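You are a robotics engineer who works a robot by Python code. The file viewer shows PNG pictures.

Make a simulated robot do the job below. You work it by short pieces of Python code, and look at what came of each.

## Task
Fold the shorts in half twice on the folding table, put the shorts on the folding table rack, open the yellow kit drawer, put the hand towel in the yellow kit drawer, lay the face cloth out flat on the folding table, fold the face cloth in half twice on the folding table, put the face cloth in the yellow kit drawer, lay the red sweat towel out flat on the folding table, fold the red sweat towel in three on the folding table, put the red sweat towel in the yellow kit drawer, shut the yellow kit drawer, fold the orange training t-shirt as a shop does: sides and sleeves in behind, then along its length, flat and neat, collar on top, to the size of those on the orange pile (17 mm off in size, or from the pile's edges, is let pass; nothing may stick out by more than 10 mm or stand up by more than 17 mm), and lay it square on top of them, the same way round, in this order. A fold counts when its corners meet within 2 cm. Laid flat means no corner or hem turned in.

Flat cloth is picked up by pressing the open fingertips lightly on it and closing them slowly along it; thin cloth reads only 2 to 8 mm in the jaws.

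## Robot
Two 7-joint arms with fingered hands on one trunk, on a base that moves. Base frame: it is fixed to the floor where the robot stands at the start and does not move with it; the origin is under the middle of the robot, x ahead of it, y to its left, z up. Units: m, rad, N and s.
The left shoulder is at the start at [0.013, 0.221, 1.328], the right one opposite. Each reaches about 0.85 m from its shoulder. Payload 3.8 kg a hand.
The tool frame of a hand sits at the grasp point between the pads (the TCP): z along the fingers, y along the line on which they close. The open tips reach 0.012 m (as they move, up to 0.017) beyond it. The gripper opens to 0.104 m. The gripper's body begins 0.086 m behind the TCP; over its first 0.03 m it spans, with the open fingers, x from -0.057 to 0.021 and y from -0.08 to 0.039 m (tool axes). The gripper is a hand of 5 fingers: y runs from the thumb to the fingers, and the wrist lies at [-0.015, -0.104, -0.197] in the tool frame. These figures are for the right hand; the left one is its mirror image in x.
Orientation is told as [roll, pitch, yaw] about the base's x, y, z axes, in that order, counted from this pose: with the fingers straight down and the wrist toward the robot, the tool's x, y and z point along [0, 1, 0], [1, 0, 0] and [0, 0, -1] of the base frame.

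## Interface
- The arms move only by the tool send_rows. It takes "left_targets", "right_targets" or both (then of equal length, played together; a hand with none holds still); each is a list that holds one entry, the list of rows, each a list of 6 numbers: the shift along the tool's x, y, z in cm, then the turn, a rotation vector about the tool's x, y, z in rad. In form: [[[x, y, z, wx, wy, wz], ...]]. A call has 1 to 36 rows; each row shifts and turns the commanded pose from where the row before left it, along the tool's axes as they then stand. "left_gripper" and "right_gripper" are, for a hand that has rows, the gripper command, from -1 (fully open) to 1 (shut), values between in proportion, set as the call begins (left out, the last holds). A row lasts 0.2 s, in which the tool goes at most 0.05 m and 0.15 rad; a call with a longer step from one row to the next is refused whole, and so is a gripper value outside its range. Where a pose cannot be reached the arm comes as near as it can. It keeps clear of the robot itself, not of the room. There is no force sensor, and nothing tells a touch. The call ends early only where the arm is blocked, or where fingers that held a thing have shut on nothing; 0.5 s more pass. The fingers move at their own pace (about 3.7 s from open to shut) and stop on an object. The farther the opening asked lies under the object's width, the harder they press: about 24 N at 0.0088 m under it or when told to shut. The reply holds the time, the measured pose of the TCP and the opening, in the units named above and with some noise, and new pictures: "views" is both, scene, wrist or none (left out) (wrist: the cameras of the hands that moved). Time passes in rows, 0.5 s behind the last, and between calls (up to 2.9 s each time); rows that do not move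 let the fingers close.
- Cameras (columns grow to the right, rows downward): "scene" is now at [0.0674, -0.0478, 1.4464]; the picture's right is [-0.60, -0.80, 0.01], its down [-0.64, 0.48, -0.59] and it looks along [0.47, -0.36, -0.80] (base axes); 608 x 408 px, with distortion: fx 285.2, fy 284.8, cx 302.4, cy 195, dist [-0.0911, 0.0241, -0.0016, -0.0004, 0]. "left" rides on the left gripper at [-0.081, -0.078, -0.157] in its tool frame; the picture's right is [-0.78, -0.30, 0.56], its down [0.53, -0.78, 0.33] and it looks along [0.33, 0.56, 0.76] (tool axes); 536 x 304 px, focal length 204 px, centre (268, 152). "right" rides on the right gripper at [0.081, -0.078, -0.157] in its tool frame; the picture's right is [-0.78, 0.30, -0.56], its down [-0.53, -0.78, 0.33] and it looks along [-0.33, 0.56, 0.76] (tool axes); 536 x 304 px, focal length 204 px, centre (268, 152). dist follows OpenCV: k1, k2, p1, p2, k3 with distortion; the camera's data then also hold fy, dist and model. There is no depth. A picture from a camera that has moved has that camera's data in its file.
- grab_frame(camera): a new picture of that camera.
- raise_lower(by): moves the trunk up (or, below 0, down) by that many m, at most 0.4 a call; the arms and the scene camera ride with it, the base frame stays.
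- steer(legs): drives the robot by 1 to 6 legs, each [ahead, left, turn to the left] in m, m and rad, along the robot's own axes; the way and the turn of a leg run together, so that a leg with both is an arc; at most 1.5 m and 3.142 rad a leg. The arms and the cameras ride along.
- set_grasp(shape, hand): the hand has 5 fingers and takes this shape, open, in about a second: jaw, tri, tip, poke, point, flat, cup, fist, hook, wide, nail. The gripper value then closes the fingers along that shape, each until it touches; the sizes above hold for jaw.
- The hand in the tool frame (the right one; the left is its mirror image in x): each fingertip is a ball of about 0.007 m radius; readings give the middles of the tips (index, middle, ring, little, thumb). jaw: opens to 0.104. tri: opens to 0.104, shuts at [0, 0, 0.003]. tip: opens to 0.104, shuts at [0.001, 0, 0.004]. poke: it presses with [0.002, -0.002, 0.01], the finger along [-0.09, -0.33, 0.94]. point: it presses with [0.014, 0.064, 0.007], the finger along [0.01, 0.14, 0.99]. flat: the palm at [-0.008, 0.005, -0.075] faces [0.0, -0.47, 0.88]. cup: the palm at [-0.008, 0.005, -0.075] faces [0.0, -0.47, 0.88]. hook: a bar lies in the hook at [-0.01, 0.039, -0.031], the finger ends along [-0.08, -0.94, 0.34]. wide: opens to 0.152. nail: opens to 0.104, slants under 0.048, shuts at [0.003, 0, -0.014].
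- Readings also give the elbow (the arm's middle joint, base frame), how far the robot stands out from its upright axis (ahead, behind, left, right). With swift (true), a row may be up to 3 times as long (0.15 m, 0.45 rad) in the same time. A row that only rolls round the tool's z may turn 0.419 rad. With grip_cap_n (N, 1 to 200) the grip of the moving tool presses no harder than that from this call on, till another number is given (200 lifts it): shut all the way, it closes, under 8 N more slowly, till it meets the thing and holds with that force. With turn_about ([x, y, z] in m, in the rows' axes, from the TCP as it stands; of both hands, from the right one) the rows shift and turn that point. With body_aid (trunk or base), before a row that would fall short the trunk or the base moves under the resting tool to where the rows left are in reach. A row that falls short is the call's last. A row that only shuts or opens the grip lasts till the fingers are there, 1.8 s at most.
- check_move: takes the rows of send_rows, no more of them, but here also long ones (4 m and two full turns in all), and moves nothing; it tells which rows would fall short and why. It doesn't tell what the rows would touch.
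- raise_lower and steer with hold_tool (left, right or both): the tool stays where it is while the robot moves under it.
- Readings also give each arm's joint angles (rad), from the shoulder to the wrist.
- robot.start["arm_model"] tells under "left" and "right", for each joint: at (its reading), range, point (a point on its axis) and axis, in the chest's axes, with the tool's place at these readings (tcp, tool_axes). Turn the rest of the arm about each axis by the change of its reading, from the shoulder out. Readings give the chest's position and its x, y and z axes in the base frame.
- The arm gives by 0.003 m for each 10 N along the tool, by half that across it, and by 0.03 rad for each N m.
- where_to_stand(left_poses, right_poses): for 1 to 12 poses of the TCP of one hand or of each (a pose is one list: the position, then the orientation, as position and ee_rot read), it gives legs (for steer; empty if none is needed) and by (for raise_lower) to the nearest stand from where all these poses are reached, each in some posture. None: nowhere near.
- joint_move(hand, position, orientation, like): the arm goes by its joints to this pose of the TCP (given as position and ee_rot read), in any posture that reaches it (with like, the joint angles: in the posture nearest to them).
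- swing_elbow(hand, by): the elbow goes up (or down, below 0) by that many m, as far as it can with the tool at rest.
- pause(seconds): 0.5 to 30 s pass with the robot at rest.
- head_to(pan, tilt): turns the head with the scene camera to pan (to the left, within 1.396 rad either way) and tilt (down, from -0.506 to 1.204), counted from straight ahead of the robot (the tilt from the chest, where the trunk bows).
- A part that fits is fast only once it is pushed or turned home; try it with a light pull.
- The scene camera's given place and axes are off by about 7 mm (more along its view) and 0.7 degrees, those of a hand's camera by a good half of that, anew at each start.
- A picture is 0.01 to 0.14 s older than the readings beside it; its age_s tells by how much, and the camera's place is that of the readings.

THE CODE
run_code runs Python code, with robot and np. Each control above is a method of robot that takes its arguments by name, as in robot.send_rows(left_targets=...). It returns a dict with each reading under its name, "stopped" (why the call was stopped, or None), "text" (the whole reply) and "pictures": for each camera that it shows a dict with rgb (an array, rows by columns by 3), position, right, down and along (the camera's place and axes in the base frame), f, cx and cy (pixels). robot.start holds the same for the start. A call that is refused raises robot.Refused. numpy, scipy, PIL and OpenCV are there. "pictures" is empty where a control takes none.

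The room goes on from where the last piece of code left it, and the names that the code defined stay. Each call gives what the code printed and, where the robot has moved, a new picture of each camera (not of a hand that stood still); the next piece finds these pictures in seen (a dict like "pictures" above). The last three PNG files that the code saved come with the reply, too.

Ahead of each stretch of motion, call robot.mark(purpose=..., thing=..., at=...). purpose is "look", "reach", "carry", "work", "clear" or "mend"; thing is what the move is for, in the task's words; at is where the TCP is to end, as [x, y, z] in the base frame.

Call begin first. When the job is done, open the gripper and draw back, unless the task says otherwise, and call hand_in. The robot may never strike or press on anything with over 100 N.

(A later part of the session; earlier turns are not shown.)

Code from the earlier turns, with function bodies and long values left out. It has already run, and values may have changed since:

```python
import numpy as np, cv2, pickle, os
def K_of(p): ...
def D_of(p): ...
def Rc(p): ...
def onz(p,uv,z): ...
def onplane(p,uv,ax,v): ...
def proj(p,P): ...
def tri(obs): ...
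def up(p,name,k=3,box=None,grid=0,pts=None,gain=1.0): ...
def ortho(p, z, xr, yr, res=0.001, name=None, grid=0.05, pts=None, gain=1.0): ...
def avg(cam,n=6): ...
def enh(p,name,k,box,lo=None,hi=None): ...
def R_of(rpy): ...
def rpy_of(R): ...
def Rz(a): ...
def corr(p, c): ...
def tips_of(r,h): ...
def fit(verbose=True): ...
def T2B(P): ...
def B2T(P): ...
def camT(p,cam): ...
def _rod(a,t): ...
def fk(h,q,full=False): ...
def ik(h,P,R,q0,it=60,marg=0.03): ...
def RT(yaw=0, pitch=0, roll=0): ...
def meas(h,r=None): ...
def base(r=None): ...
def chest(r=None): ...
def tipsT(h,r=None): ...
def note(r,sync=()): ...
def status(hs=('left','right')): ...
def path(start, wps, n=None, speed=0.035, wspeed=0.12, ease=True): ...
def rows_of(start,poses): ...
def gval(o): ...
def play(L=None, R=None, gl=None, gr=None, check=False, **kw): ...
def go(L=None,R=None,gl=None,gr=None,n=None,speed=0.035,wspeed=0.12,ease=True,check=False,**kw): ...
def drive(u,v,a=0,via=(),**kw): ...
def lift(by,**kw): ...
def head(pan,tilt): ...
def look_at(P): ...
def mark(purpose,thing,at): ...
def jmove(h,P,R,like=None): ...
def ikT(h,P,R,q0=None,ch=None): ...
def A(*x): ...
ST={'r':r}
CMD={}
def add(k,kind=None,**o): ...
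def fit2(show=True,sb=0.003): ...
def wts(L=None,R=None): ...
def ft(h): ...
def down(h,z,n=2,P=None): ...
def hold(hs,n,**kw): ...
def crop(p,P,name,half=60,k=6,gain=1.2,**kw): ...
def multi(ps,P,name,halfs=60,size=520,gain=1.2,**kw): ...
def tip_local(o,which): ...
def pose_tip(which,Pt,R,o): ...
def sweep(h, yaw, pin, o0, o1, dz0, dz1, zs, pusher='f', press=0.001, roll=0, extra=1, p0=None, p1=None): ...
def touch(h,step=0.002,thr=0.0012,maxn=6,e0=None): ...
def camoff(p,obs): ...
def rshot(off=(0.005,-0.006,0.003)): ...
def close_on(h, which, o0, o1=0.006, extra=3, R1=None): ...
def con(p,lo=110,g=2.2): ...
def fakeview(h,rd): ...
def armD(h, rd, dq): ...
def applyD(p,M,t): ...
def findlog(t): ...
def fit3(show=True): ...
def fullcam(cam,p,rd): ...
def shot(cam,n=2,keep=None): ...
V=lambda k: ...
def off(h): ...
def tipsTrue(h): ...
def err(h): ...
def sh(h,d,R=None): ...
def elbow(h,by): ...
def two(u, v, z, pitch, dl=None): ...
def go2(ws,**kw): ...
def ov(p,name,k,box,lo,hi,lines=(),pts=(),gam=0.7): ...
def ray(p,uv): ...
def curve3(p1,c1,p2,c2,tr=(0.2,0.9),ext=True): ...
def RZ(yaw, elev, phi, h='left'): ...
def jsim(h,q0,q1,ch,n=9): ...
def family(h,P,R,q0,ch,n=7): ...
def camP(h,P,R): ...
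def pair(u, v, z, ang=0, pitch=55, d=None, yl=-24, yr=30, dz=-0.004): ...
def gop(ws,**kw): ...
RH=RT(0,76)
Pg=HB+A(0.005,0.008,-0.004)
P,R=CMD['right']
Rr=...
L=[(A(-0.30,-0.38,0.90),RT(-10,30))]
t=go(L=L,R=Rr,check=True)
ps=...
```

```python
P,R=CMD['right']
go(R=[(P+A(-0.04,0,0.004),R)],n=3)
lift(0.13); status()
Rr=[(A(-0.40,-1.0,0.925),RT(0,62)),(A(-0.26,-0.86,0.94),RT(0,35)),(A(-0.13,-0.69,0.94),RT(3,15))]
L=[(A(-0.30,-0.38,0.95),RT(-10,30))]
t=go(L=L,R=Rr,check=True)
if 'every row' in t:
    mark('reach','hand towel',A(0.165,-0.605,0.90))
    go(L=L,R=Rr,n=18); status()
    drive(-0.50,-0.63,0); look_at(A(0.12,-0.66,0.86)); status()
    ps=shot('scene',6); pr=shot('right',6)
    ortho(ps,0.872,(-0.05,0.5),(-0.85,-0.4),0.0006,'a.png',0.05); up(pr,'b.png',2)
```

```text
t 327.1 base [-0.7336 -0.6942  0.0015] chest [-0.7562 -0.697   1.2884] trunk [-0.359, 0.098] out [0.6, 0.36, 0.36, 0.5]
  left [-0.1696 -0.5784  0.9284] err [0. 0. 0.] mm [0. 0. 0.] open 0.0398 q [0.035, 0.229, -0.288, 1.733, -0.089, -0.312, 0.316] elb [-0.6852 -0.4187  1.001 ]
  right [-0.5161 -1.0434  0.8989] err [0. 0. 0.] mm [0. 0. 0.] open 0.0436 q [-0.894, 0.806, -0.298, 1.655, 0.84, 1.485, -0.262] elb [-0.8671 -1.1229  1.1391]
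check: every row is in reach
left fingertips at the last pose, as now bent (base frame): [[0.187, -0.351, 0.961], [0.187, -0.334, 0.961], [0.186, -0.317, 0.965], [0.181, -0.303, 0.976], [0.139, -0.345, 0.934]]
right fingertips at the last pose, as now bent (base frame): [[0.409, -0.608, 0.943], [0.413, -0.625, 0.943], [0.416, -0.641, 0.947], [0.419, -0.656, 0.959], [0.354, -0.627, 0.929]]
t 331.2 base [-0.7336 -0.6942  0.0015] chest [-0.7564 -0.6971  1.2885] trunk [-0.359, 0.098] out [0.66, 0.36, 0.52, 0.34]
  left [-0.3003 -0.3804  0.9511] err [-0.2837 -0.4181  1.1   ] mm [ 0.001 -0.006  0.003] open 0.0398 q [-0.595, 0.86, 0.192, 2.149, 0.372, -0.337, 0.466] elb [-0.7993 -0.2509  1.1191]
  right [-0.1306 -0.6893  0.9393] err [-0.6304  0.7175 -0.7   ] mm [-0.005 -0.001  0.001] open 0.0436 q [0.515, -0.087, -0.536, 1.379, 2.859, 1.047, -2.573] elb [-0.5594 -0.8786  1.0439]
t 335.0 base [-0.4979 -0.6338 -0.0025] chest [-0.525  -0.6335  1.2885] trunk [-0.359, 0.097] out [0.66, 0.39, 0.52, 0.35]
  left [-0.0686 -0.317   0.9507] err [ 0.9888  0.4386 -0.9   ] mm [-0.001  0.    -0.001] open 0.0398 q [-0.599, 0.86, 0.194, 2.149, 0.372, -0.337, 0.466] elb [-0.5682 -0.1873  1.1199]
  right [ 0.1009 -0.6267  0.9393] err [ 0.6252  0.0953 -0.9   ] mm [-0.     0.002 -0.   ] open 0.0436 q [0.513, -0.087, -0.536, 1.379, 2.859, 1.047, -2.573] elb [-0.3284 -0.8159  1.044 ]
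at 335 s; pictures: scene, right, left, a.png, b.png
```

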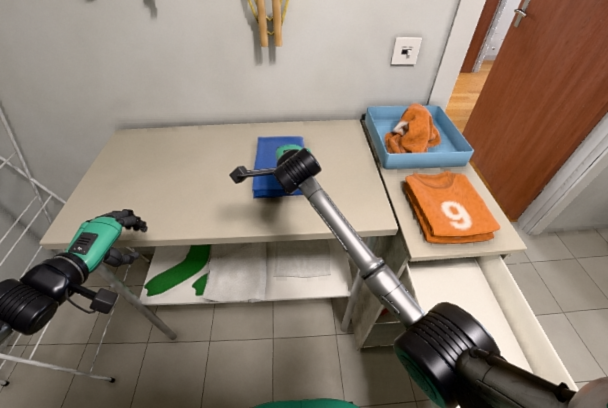

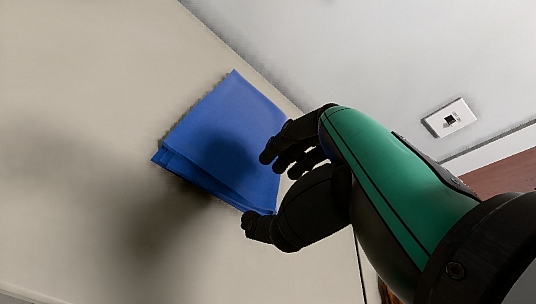

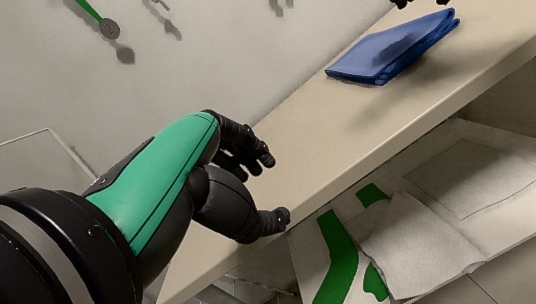

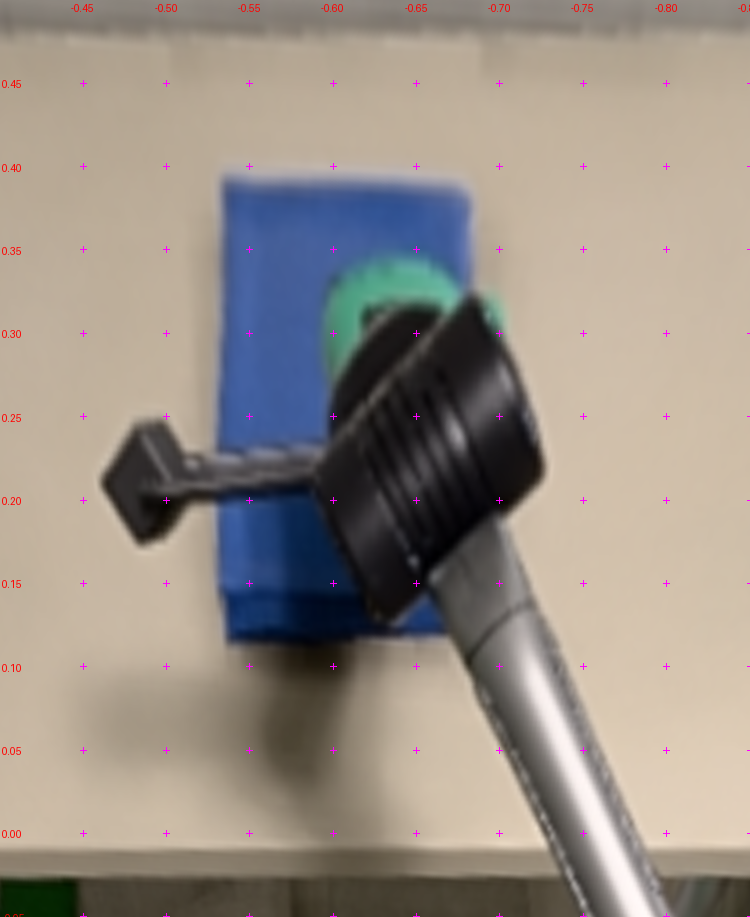

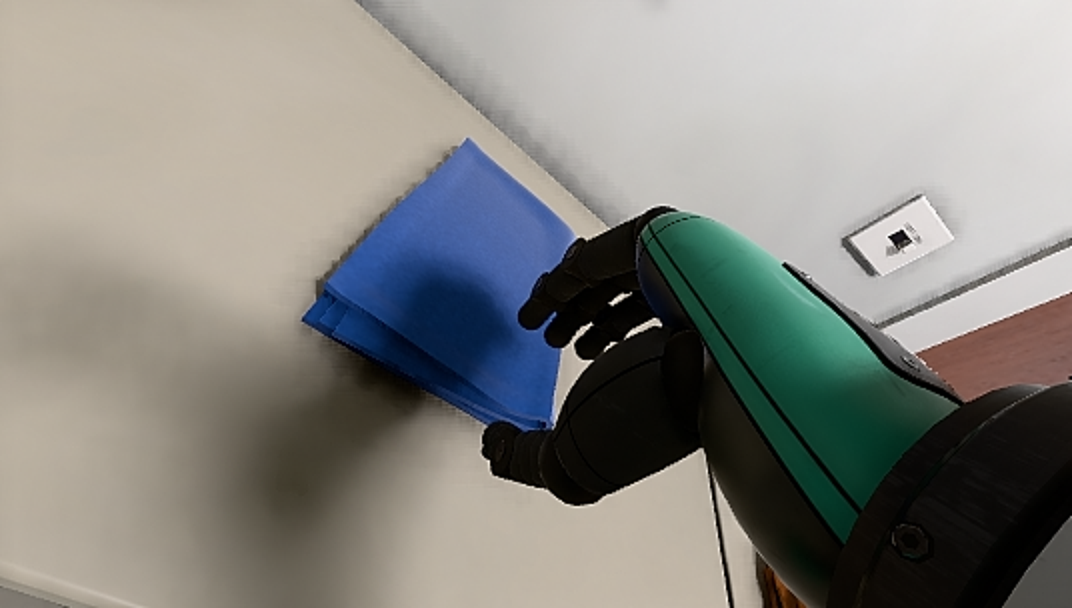

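```python
print(tri([(ps,proj(ps,A(0.143,-0.533,0.872))),(pr,(162,142))]), onz(pr,(151,160),0.862))
seq=[(A(0.19,-0.608,0.885),RT(0,2)),(A(0.01,-0.608,0.885),RT(0,2)),(A(-0.04,-0.608,0.90),RT(0,40)),(A(-0.02,-0.608,0.868),RT(0,55)),(A(0.0,-0.66,1.05),RT(0,40)),(A(-0.12,-0.85,1.12),RT(0,25)),(A(-0.13,-1.05,1.10),RT(0,15)),(A(-0.13,-1.05,0.96),RT(0,10)),(A(-0.335,-1.05,0.74),RT(0,0))]
def chk(L=None,R=None):
    a={}
    for h,w in (('left',L),('right',R)):
        if w is not None: a[h+'_targets']=[rows_of(CMD[h],w).tolist()]
    t=robot.check_move(**a)['text']; print('\n'.join(l for l in t.split('\n') if 'fingertips' not in l)); return 'every row' in t
chk(R=seq)
for seed in (ST['r']['right_joint angles'],[0.6,0.3,-0.6,1.4,-0.2,-1.0,0.5]):
    q=seed
    for P,R in seq:
        q,e=ikT('right',P,R,q); print(np.round(q,2),round(e,4))
    print()
```

```text
(array([ 0.137 , -0.5331,  0.8776]), [array([-0.4,  0.1]), array([1. , 0.3])]) [ 0.1216 -0.5344  0.862 ]
right hand would fall short: row 1, 6, 7, 8, 9 (row 1: joint 5 at its end (1 is at the shoulder); short by 0.02 m and 0.035 rad; another posture of the arm reaches the last pose; with body_aid the robot looks for a place from which the rows are in reach)
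[ 1.19 -0.36 -0.07  0.09  2.68  0.67 -2.53] 0.0271
[ 1.13 -0.37 -0.11  0.06  2.83  0.76 -2.62] 0.1279
[ 0.58 -0.37 -1.77  0.06  2.01  1.14 -0.48] 0.1672
[ 0.54 -0.37 -1.74  0.06  1.88  1.31 -0.45] 0.0936
[ 0.88 -0.37 -1.62  0.06  2.1   0.99 -0.65] 0.2518
[ 1.67 -0.37 -0.22  0.06  2.83  1.47 -2.65] 0.3805
[ 1.54 -0.37 -0.49  0.06  2.83  1.58 -2.57] 0.4691
[ 1.09 -0.37 -0.86  0.06  2.83  1.34 -2.16] 0.4446
[ 0.08  0.66 -1.28  0.06  0.51  1.13  0.99] 0.1816

[ 1.06 -0.28 -0.53  0.36 -0.08 -0.8   0.64] 0.0239
[ 0.41 -0.04 -0.67  1.49 -0.22 -1.29  0.7 ] 0.0001
[ 0.05  0.14 -0.87  1.72 -1.13 -0.91  1.32] 0.0
[ 0.13  0.12 -0.95  1.38 -1.63 -0.94  1.88] 0.0
[ 0.14  0.13 -0.66  2.08 -0.69 -1.03  0.77] 0.0
[ 0.12  0.58 -0.05  2.48  0.33 -1.48  0.47] 0.0621
[-0.32  0.61  0.78  2.35  0.95 -1.36 -0.01] 0.0
[-0.42  0.45  0.57  2.18  0.78 -1.11 -0.17] 0.0
[-0.88  0.2   0.51  1.89  1.04 -0.61 -0.76] 0.0001
at 335 s; pictures: scene
```

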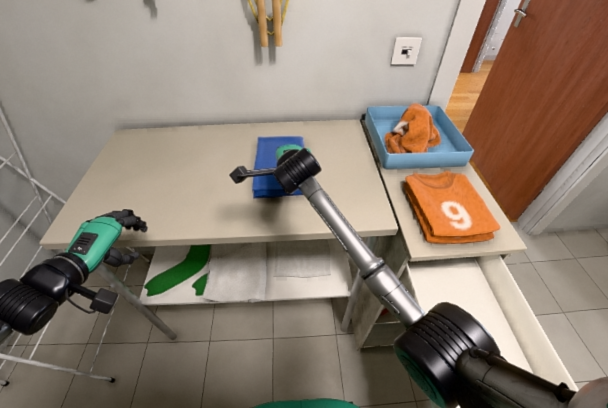

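```python
def jsim(h,q0,q1,ch=None,n=9):
    c,Rc_=ch or chest(); s=-1 if h=='left' else 1
    B=np.array([[s*x,y,z] for x in(-0.058,0.024) for y,z in((-0.06,0.0),(0.06,0.0),(0.04,-0.11),(-0.08,-0.11))]+[[s*0.081,-0.078,-0.157]])
    for t in np.linspace(0,1,n):
        q=np.array(q0)*(1-t)+np.array(q1)*t; P,R,ax,pt=fk(h,q,True); P=Rc_@P+c; R=Rc_@R
        print(round(t,2),'tcp',np.round(P,3),'cam',np.round(P+R@A(s*0.081,-0.078,-0.157),3),'wr',np.round(P+R@A(-s*0.015,-0.104,-0.197),3),'low',np.round((P+B@R.T)[:,2].min(),3))
q0=ST['r']['right_joint angles']
q1,e=ikT('right',A(0.10,-0.61,0.96),RT(0,12),[0.8,0.3,-0.9,1.2,0.0,-0.9,0.7]); print(q1,e); jsim('right',q0,q1)
```

```text
[ 0.7769  0.0798 -0.8852  1.3398 -0.0296 -1.2083  0.8939] 1.3930694205361622e-05
0.0 tcp [ 0.1   -0.626  0.939] cam [-0.02  -0.551  1.07 ] wr [-0.05  -0.648  1.102] low 0.923
0.12 tcp [ 0.157 -0.619  1.025] cam [-0.003 -0.547  1.107] wr [-0.049 -0.643  1.109] low 0.98
0.25 tcp [ 0.166 -0.578  1.109] cam [-0.02  -0.538  1.138] wr [-0.048 -0.639  1.114] low 1.045
0.38 tcp [ 0.138 -0.515  1.152] cam [-0.054 -0.532  1.149] wr [-0.048 -0.635  1.119] low 1.085
0.5 tcp [ 0.095 -0.46   1.138] cam [-0.083 -0.533  1.144] wr [-0.047 -0.631  1.122] low 1.076
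0.62 tcp [ 0.063 -0.439  1.082] cam [-0.096 -0.534  1.136] wr [-0.046 -0.628  1.125] low 1.027
0.75 tcp [ 0.056 -0.462  1.015] cam [-0.088 -0.528  1.126] wr [-0.045 -0.627  1.128] low 0.974
0.88 tcp [ 0.072 -0.525  0.967] cam [-0.058 -0.521  1.11 ] wr [-0.044 -0.625  1.13 ] low 0.945
1.0 tcp [ 0.1  -0.61  0.96] cam [-0.009 -0.529  1.097] wr [-0.043 -0.625  1.131] low 0.948
at 335 s; pictures: none, as the robot has not moved
```

```python
jmove('right',A(0.10,-0.606,0.96),RT(0,12),like=q1); status(['right'])
drive(-0.415,-0.63,0); status()
seq=[(A(0.19,-0.606,0.885),RT(0,4)),(A(0.01,-0.606,0.885),RT(0,4)),(A(-0.04,-0.606,0.90),RT(0,40)),(A(-0.02,-0.606,0.868),RT(0,55))]
if chk(R=seq):
    go(R=[(A(0.19,-0.604,0.884),RT(0,3))],n=5); print(err('right'))
    touch('right',maxn=7)
    pl=shot('left',4); up(pl,'a.png',5,(290,0,536,140))
```

```text
t 339.1 base [-0.4979 -0.6338 -0.0025] chest [-0.5251 -0.6334  1.289 ] trunk [-0.359, 0.097] out [0.66, 0.39, 0.52, 0.35]
  right [ 0.0996 -0.6062  0.9598] err [0. 0. 0.] mm [0. 0. 0.] open 0.0436 q [0.838, 0.112, -0.979, 1.33, 0.028, -1.21, 0.972] elb [-0.2627 -0.8646  1.0979]
t 340.9 base [-0.423  -0.6305 -0.0075] chest [-0.4395 -0.6299  1.2889] trunk [-0.359, 0.097] out [0.66, 0.34, 0.52, 0.35]
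  left [ 0.0158 -0.3128  0.9503] err [0. 0. 0.] mm [0. 0. 0.] open 0.0398 q [-0.599, 0.86, 0.192, 2.149, 0.372, -0.335, 0.464] elb [-0.4843 -0.1834  1.1198]
  right [ 0.185  -0.6014  0.9594] err [0. 0. 0.] mm [0. 0. 0.] open 0.0436 q [0.838, 0.112, -0.979, 1.33, 0.03, -1.21, 0.969] elb [-0.1774 -0.8602  1.098 ]
every row is in reach
[-0.8  0.4  0.7]
right cmd z 0.8820 err mm [-0.8  0.3  0.7] rot [-0.005 -0.002  0.002] open 0.0436 tips z [0.8736 0.873  0.8774 0.8898 0.8711] tool z [ 0.0036  0.0043  0.0001 -0.0122  0.003 ]
right cmd z 0.8800 err mm [-0.9  0.6  1.2] rot [-0.004 -0.002  0.002] open 0.0432 tips z [0.8721 0.8715 0.8758 0.8883 0.8696] tool z [ 0.0036  0.0043  0.0001 -0.0122  0.003 ]
right cmd z 0.8780 err mm [-1.   0.2  2.3] rot [-0.004 -0.002  0.002] open 0.0432 tips z [0.8712 0.8706 0.8749 0.8874 0.8687] tool z [ 0.0036  0.0043  0.0001 -0.0122  0.003 ]
at 344 s; pictures: scene, right, left, a.png
```

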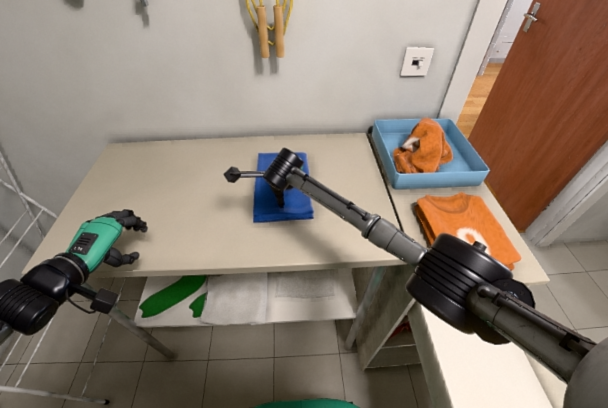

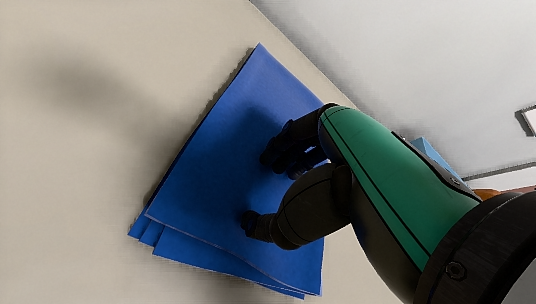

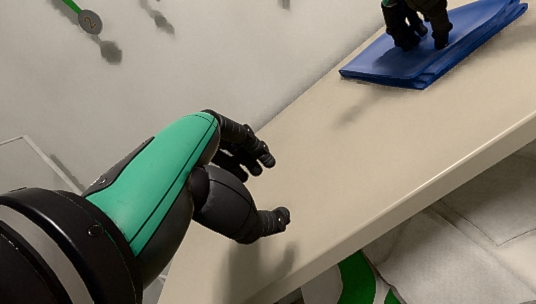

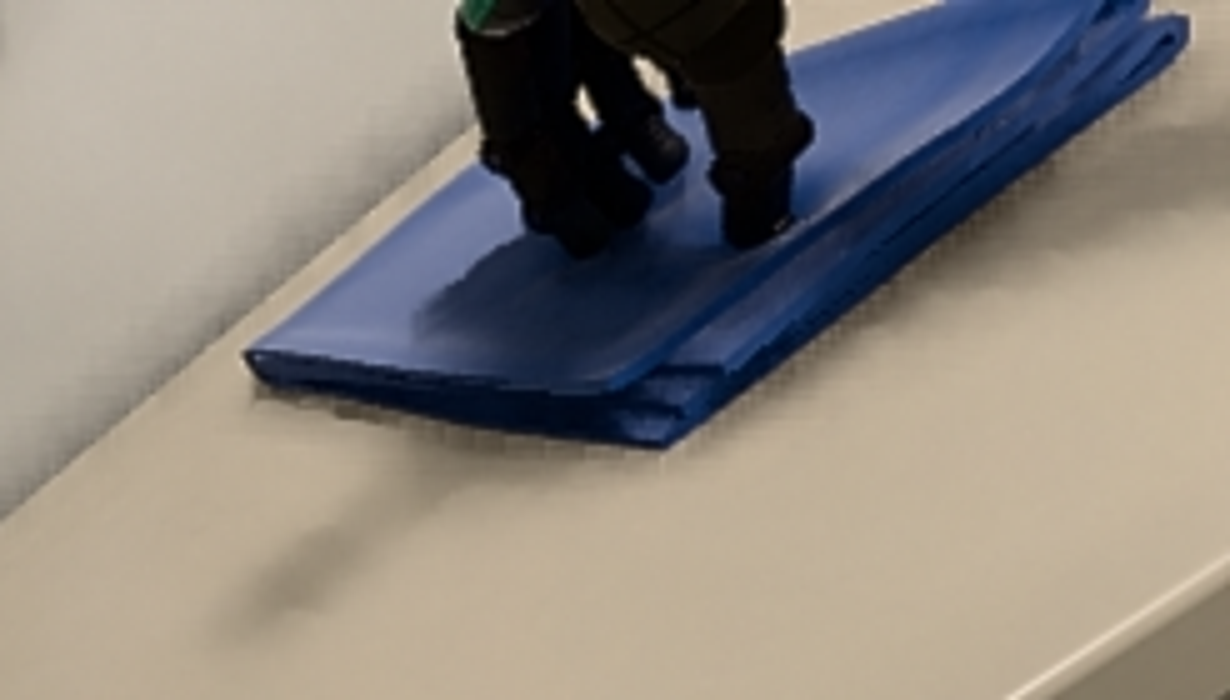

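```python
pr0=shot('right',4); P,R=CMD['right']
mark('work','hand towel',P+A(-0.18,0,0))
go(R=[(P+A(-0.05,0,0),R)],n=5); print(err('right'))
pr=shot('right',4); ps=shot('scene',4)
a=np.hstack([pr0['rgb'][120:304,110:340],pr['rgb'][120:304,110:340]]); up(a,'a.png',3,gain=1.4)
```

```text
[0.1 0.2 1.9]
at 345 s; pictures: scene, right, a.png
```

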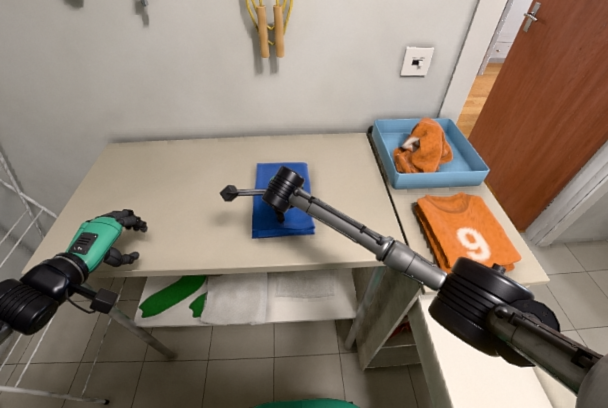

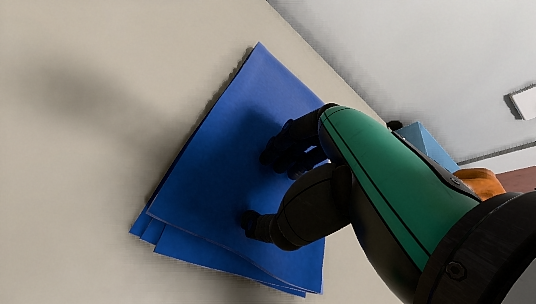

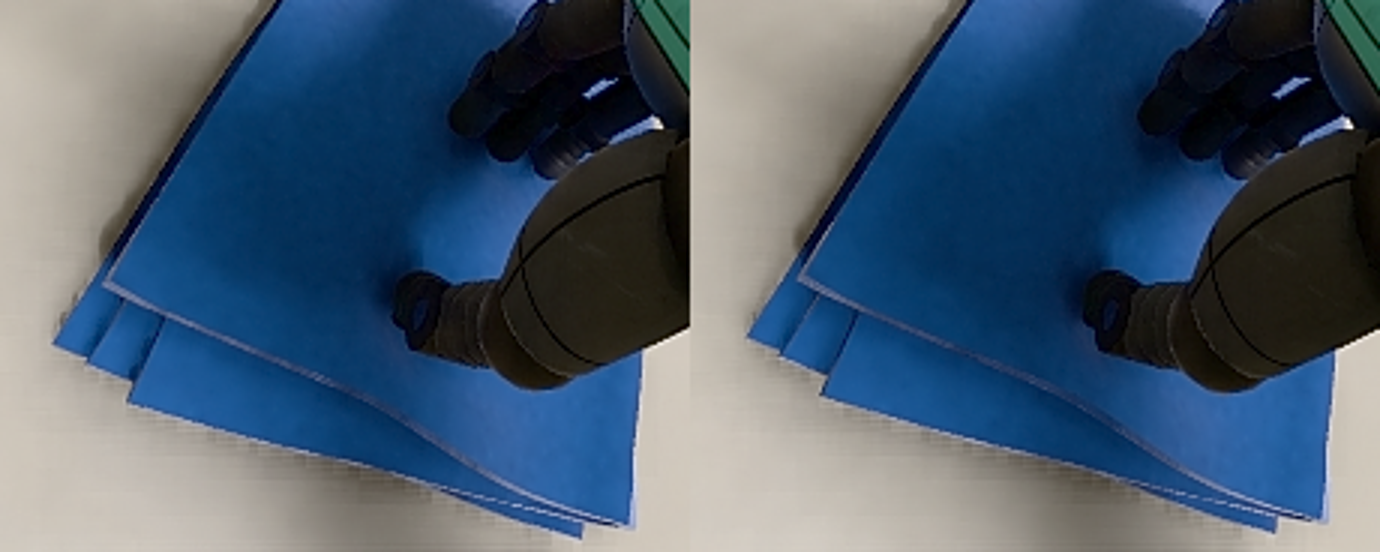

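```python
P,R=CMD['right']
go(R=[(P+A(-0.07,0,0),RT(0,1)),(P+A(-0.132,0,0),RT(0,-2))],n=10); print(err('right'))
pr=shot('right',4); ps=shot('scene',4); pl=shot('left',4)
ortho(pr,0.866,(-0.1,0.25),(-0.75,-0.48),0.0004,'a.png',0.02,gain=1.3); up(pl,'b.png',4,(290,0,536,200))
```

```text
[-0.3  0.5  1.6]
at 349 s; pictures: scene, right, a.png, b.png
```

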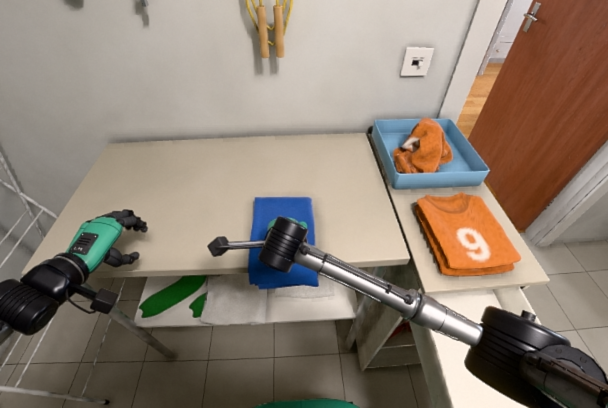

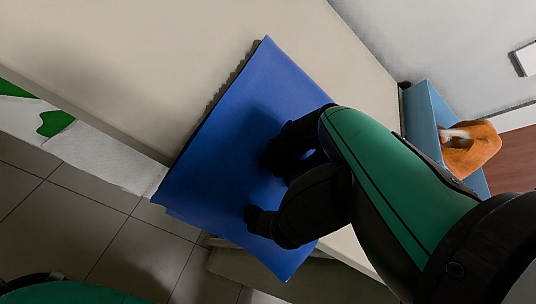

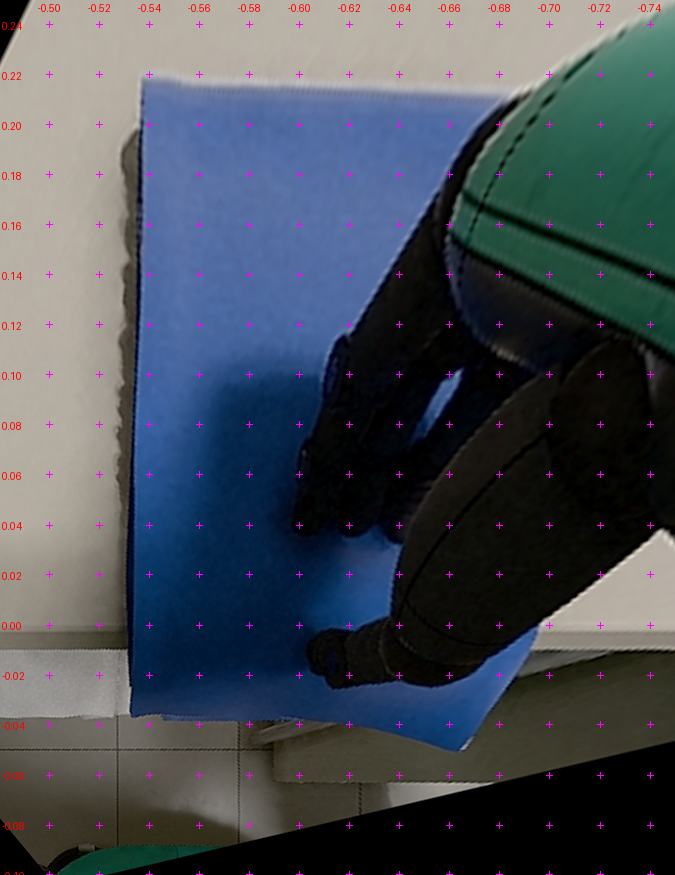

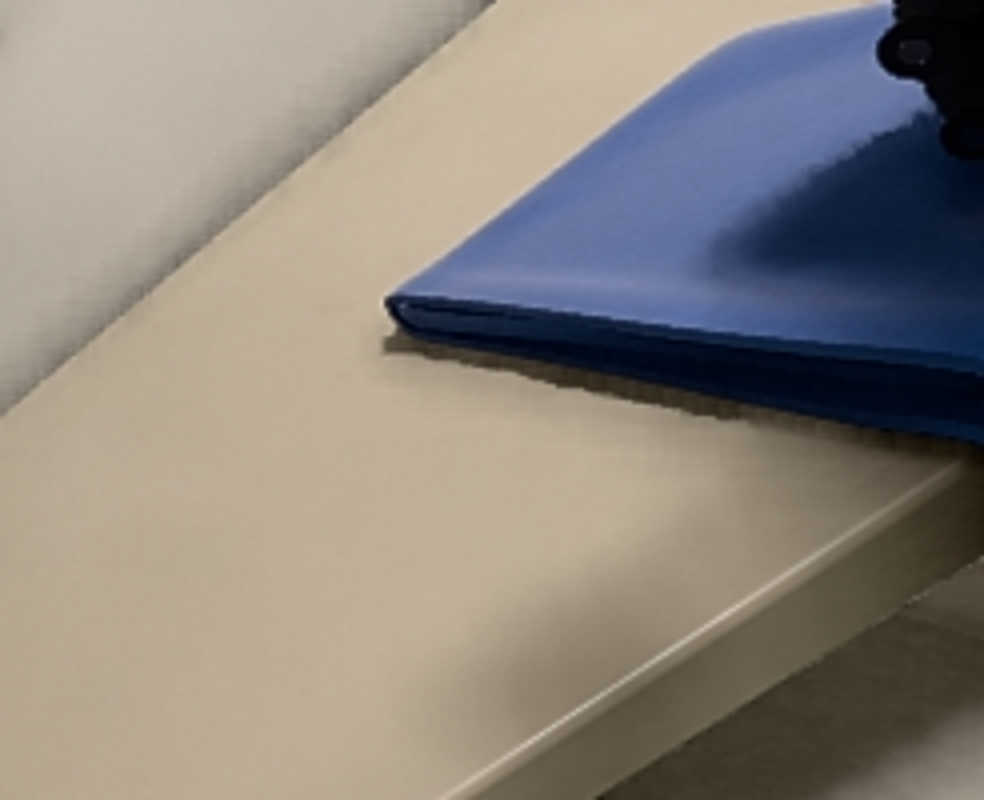

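```python
P,R=CMD['right']
go(R=[(P+A(-0.012,0,0),R)],n=2)
mark('reach','hand towel',A(-0.018,-0.606,0.865))
go(R=[(P+A(-0.012,0,0.022),RT(0,8))],n=3,gr=gval(0.085))
drive(-0.525,-0.63,0); status(['right'])
wp=[(A(-0.085,-0.606,0.872),RT(0,45)),(A(-0.07,-0.606,0.860),RT(0,62))]
if chk(R=wp+[(A(-0.018,-0.606,0.862),RT(0,62))]):
    go(R=wp,n=9); status(['right']); print(tipsT('right'))
    pr=shot('right',6); up(pr,'a.png',4,(80,80,380,290),gain=1.5)
```

```text
t 352.9 base [-0.5207 -0.6314 -0.0025] chest [-0.5416 -0.6299  1.2892] trunk [-0.36, 0.097] out [0.48, 0.38, 0.52, 0.35]
  right [-0.1065 -0.6007  0.8998] err [0. 0. 0.] mm [0. 0. 0.] open 0.0838 q [0.473, 0.316, -1.129, 1.901, -0.176, -1.477, 1.155] elb [-0.3669 -0.9159  1.036 ]
every row is in reach
t 355.3 base [-0.5203 -0.6313 -0.0025] chest [-0.5425 -0.6297  1.2892] trunk [-0.36, 0.097] out [0.49, 0.38, 0.52, 0.35]
  right [-0.0701 -0.6061  0.8611] err [-0.1461 -0.1397  1.1   ] mm [-0.     0.     0.002] open 0.084 q [0.407, 0.246, -1.466, 1.314, -1.396, -1.367, 2.044] elb [-0.3916 -0.8932  1.02  ]
[[-0.0433 -0.6003  0.9037]
 [-0.0431 -0.6171  0.9036]
 [-0.0464 -0.6344  0.906 ]
 [-0.0609 -0.6486  0.9124]
 [-0.0912 -0.6063  0.815 ]]
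at 355 s; pictures: scene, right, left, a.png
```

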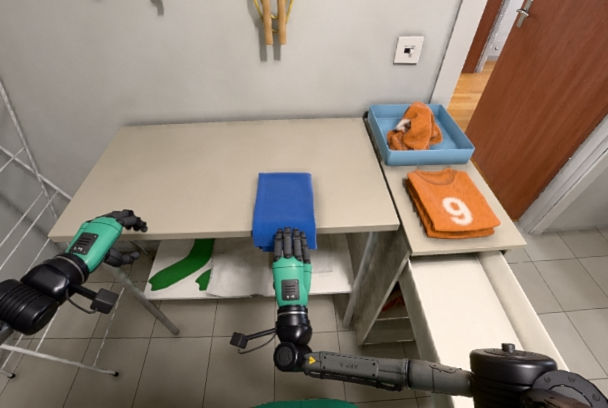

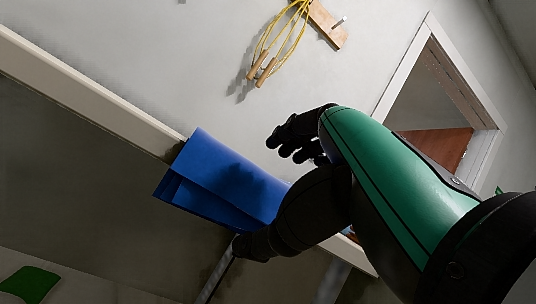

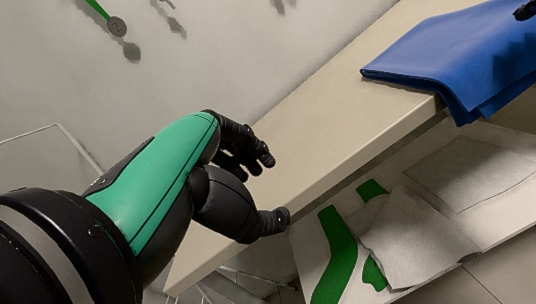

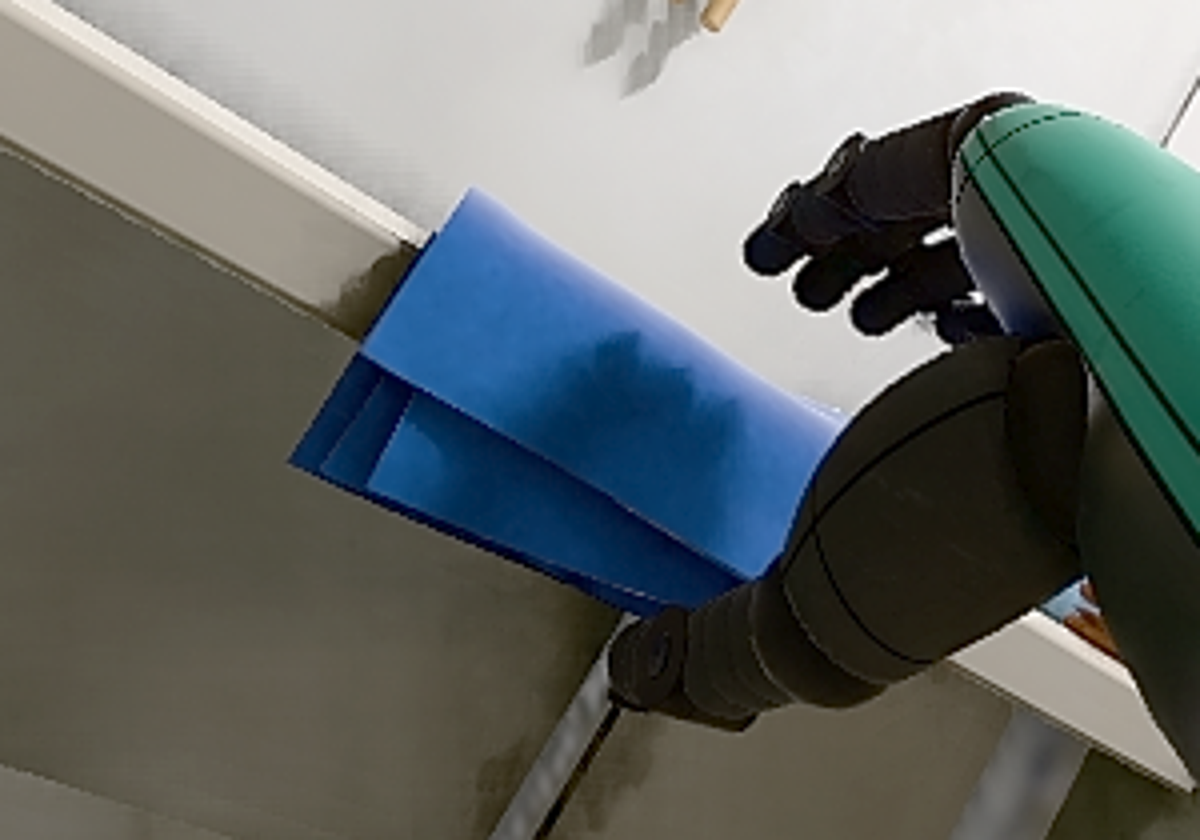

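```python
pl=shot('left',6); up(pl,'a.png',8,(410,50,536,150),gain=1.5,grid=10)
Cb=tri([(pr,(152,195.3)),(pl,(457,126.5))]); Ct=tri([(pr,(169.5,167.5)),(pl,(467.5,110))]); print(Cb,Ct)
print(onplane(pr,(225,228.5),1,-0.606),onplane(pr,(235,204),1,-0.606))
for uv in [(190,213),(210,222),(230,231)]: print(onplane(pr,uv,0,Cb[0][0]))
```

```text
(array([-0.0042, -0.5337,  0.7959]), [array([-0.9,  0.2]), array([ 0.2, -0.6])]) (array([-0.0291, -0.5331,  0.833 ]), [array([ 0.3, -0.1]), array([-0.1,  0.2])])
[-0.0431 -0.606   0.8098] [-0.0303 -0.606   0.8323]
[-0.0042 -0.5767  0.7971]
[-0.0042 -0.6012  0.7978]
[-0.0042 -0.6277  0.7985]
at 355 s; pictures: a.png
```

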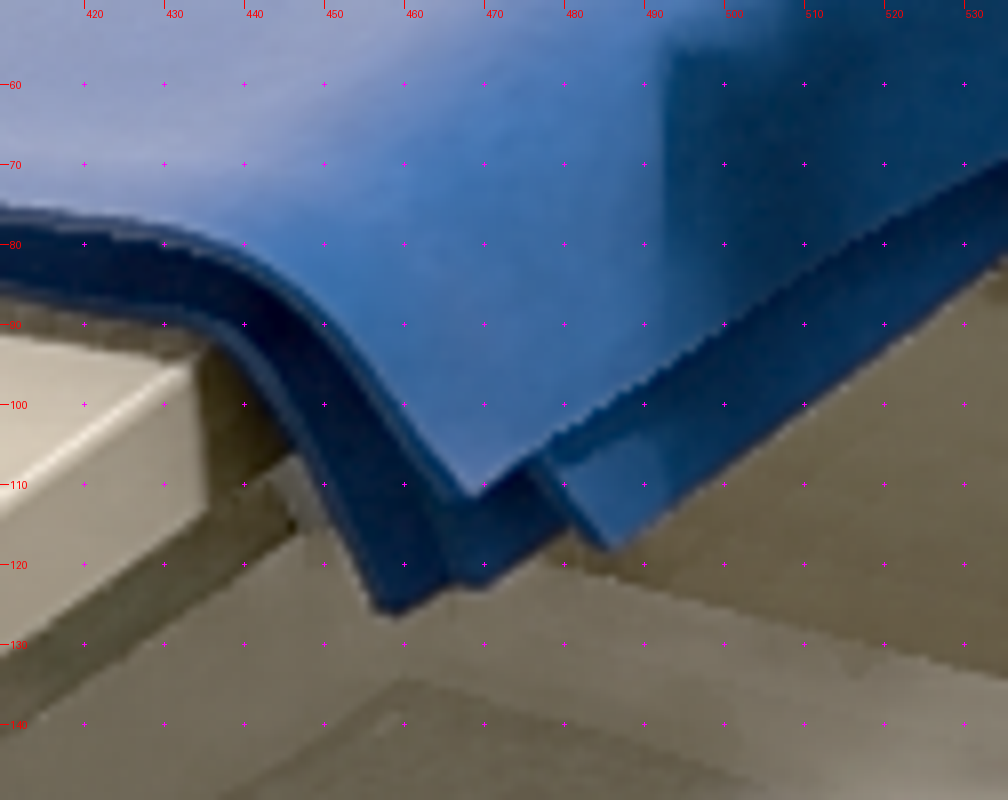

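```python
lift(-0.08,hold_tool='right'); status()
R=RT(0,82); o=0.104
def th(u,z,v=-0.606,R=R,o=o): return (A(u,v,z)-R@tip_local(o,'t'),R)
wp1=[th(-0.06,0.780),th(0.0,0.777),th(0.024,0.778)]
wp2=[th(0.024,0.790),th(0.008,0.796),th(-0.010,0.807),th(-0.021,0.822),th(-0.024,0.836),th(-0.019,0.848)]
if chk(R=wp1+wp2):
    go(R=wp1,gr=-1,n=9); status(['right']); print(tipsT('right')[4])
    pl=shot('left',4); pr=shot('right',4); up(pl,'a.png',5,(350,0,536,150),gain=1.5); up(pr,'b.png',3,(60,80,400,304),gain=1.5)
```

```text
t 357.0 base [-0.5202 -0.6313 -0.0025] chest [-0.5256 -0.6298  1.2076] trunk [-0.28, 0.177] out [0.49, 0.38, 0.51, 0.36]
  left [-0.0888 -0.3095  0.8715] err [0. 0. 0.] mm [0. 0. 0.] open 0.0398 q [-0.613, 0.794, 0.262, 2.201, 0.461, -0.346, 0.333] elb [-0.5929 -0.195   1.0331]
  right [-0.0697 -0.6064  0.8615] err [0. 0. 0.] mm [0. 0. 0.] open 0.084 q [0.466, 0.374, -1.428, 1.7, -1.33, -1.381, 1.775] elb [-0.3753 -0.9295  0.944 ]
every row is in reach
t 359.2 base [-0.5203 -0.6313 -0.0025] chest [-0.5259 -0.6299  1.2081] trunk [-0.28, 0.177] out [0.57, 0.38, 0.51, 0.35]
  right [ 0.0291 -0.6063  0.8365] err [-0.8053 -0.276  -1.264 ] mm [ 0.004 -0.002 -0.002] open 0.104 q [0.625, 0.063, -1.447, 0.885, -1.621, -1.456, 2.321] elb [-0.3316 -0.8397  0.9559]
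[ 0.0238 -0.6059  0.7777]
at 360 s; pictures: scene, right, left, a.png, b.png
```

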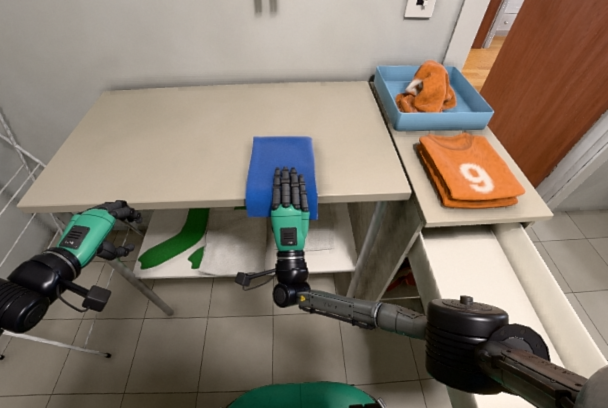

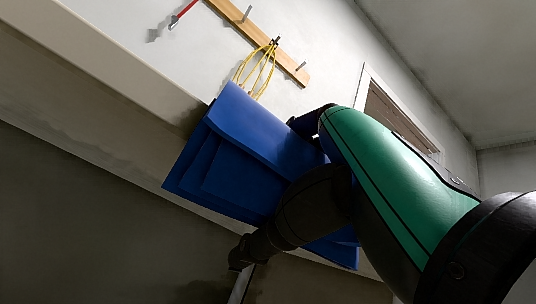

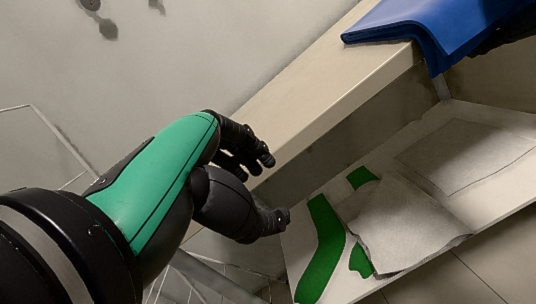

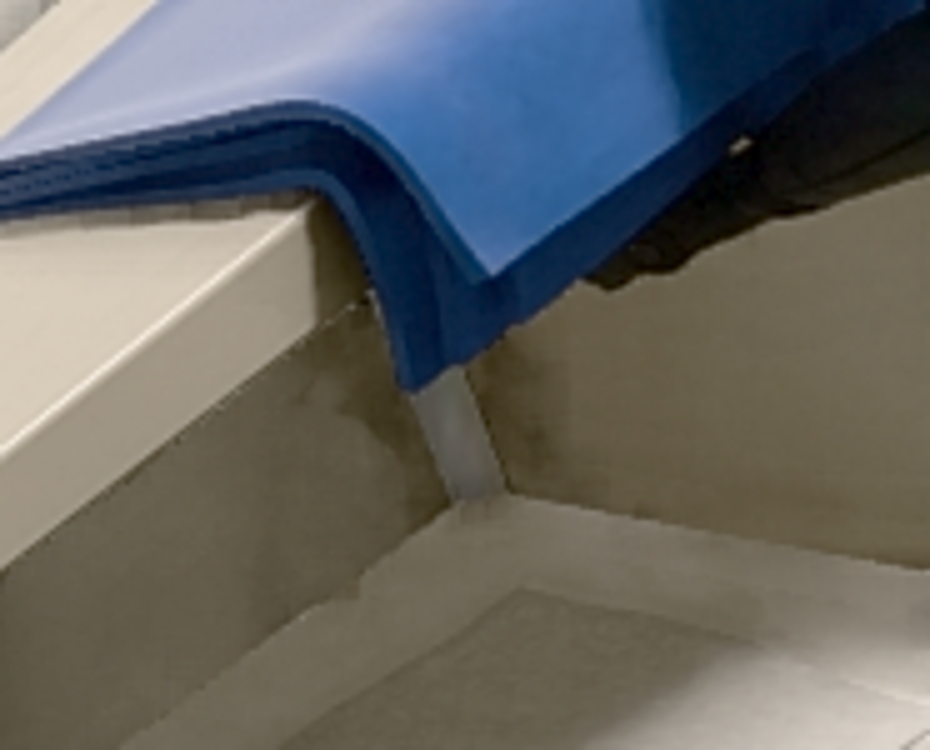

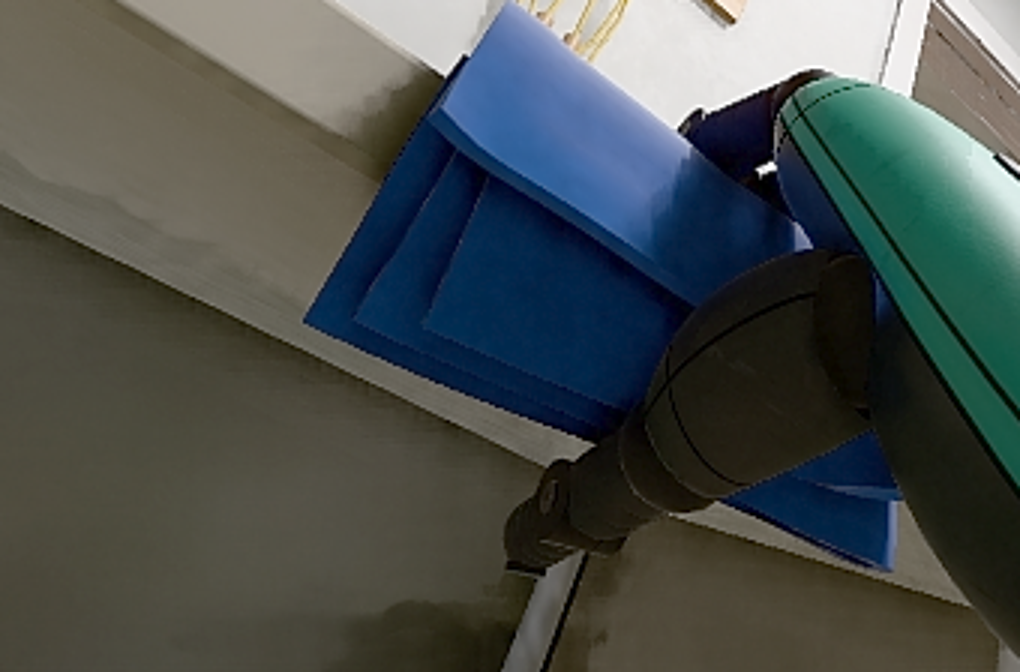

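```python
wp2=[th(0.014,0.785,R=RT(0,84)),th(0.0,0.794,R=RT(0,87)),th(-0.011,0.806,R=RT(0,90)),th(-0.020,0.820,R=RT(0,92)),th(-0.024,0.834,R=RT(0,92)),th(-0.022,0.847,R=RT(0,92))]
if chk(R=wp2):
    go(R=wp2,n=10); status(['right']); print(tipsT('right')[4])
    pl=shot('left',4); pr=shot('right',4); up(pl,'a.png',5,(350,0,536,150),gain=1.5); up(pr,'b.png',3,(60,80,400,304),gain=1.6)
```

```text
every row is in reach
t 361.8 base [-0.5203 -0.6313 -0.0025] chest [-0.5257 -0.6299  1.2085] trunk [-0.28, 0.177] out [0.51, 0.38, 0.51, 0.35]
  right [-0.0279 -0.6059  0.906 ] err [-1.3012  0.0946 -0.8762] mm [ 0.001  0.002 -0.001] open 0.104 q [0.613, 0.218, -1.506, 1.241, -1.717, -1.59, 2.121] elb [-0.336  -0.8845  0.955 ]
[-0.0231 -0.6056  0.8471]
at 362 s; pictures: scene, right, a.png, b.png
```

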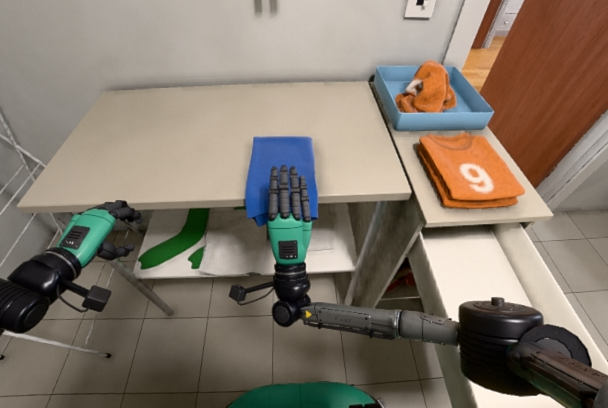

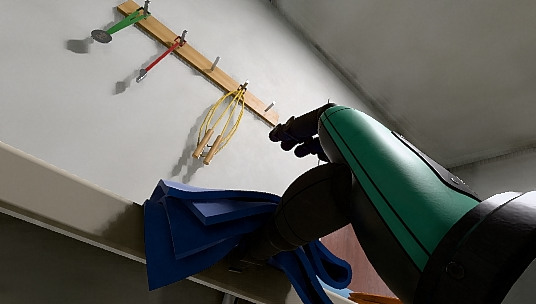

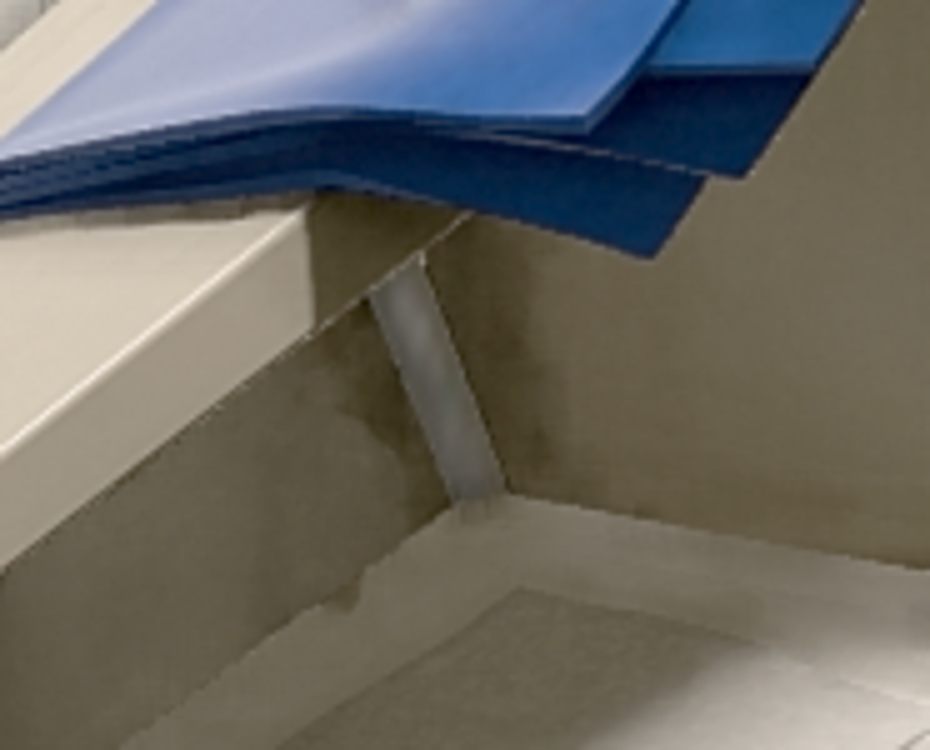

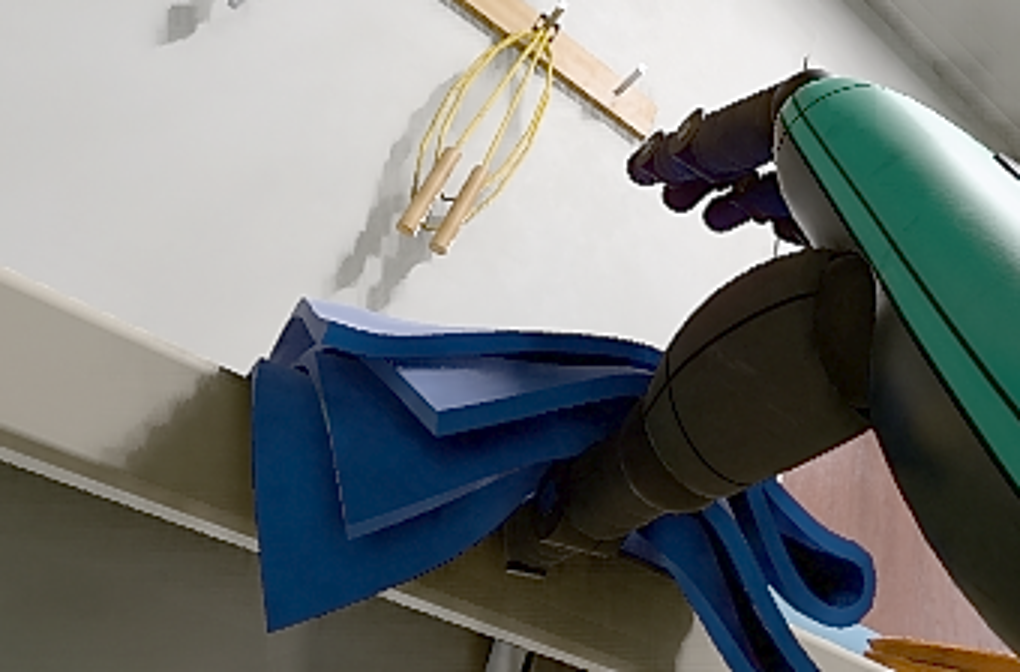

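```python
poses=[]
for i in range(1,20):
    o=max(0.006,0.104-0.0056*(i-0.5)); f=min(1,i/18); R=RT(0,92-14*f)
    poses.append(th(-0.022+0.003*f,0.847+0.008*f,R=R,o=o))
play(R=poses+[poses[-1]]*3,gr=1.0); status(['right']); print(ST['r']['right_fingertips'])
pl=shot('left',4); pr=shot('right',4); up(pl,'a.png',5,(350,0,536,150),gain=1.5); up(pr,'b.png',3,(60,80,400,304),gain=1.6)
```

```text
t 367.0 base [-0.5203 -0.6313 -0.0025] chest [-0.5263 -0.63    1.2082] trunk [-0.28, 0.177] out [0.51, 0.38, 0.51, 0.35]
  right [-0.0204 -0.6056  0.8658] err [-1.2697  0.4327 -0.4794] mm [ 0.006 -0.002 -0.   ] open 0.0044 q [0.565, 0.248, -1.463, 1.325, -1.557, -1.449, 2.066] elb [-0.3479 -0.8938  0.949 ]
[[0.005, -0.0074, -0.0001], [-0.0104, -0.0056, 0.0005], [-0.0267, -0.0011, -0.0006], [-0.0425, 0.0402, -0.0104], [-0.0006, -0.0256, 0.0029]]
at 367 s; pictures: scene, right, a.png, b.png
```

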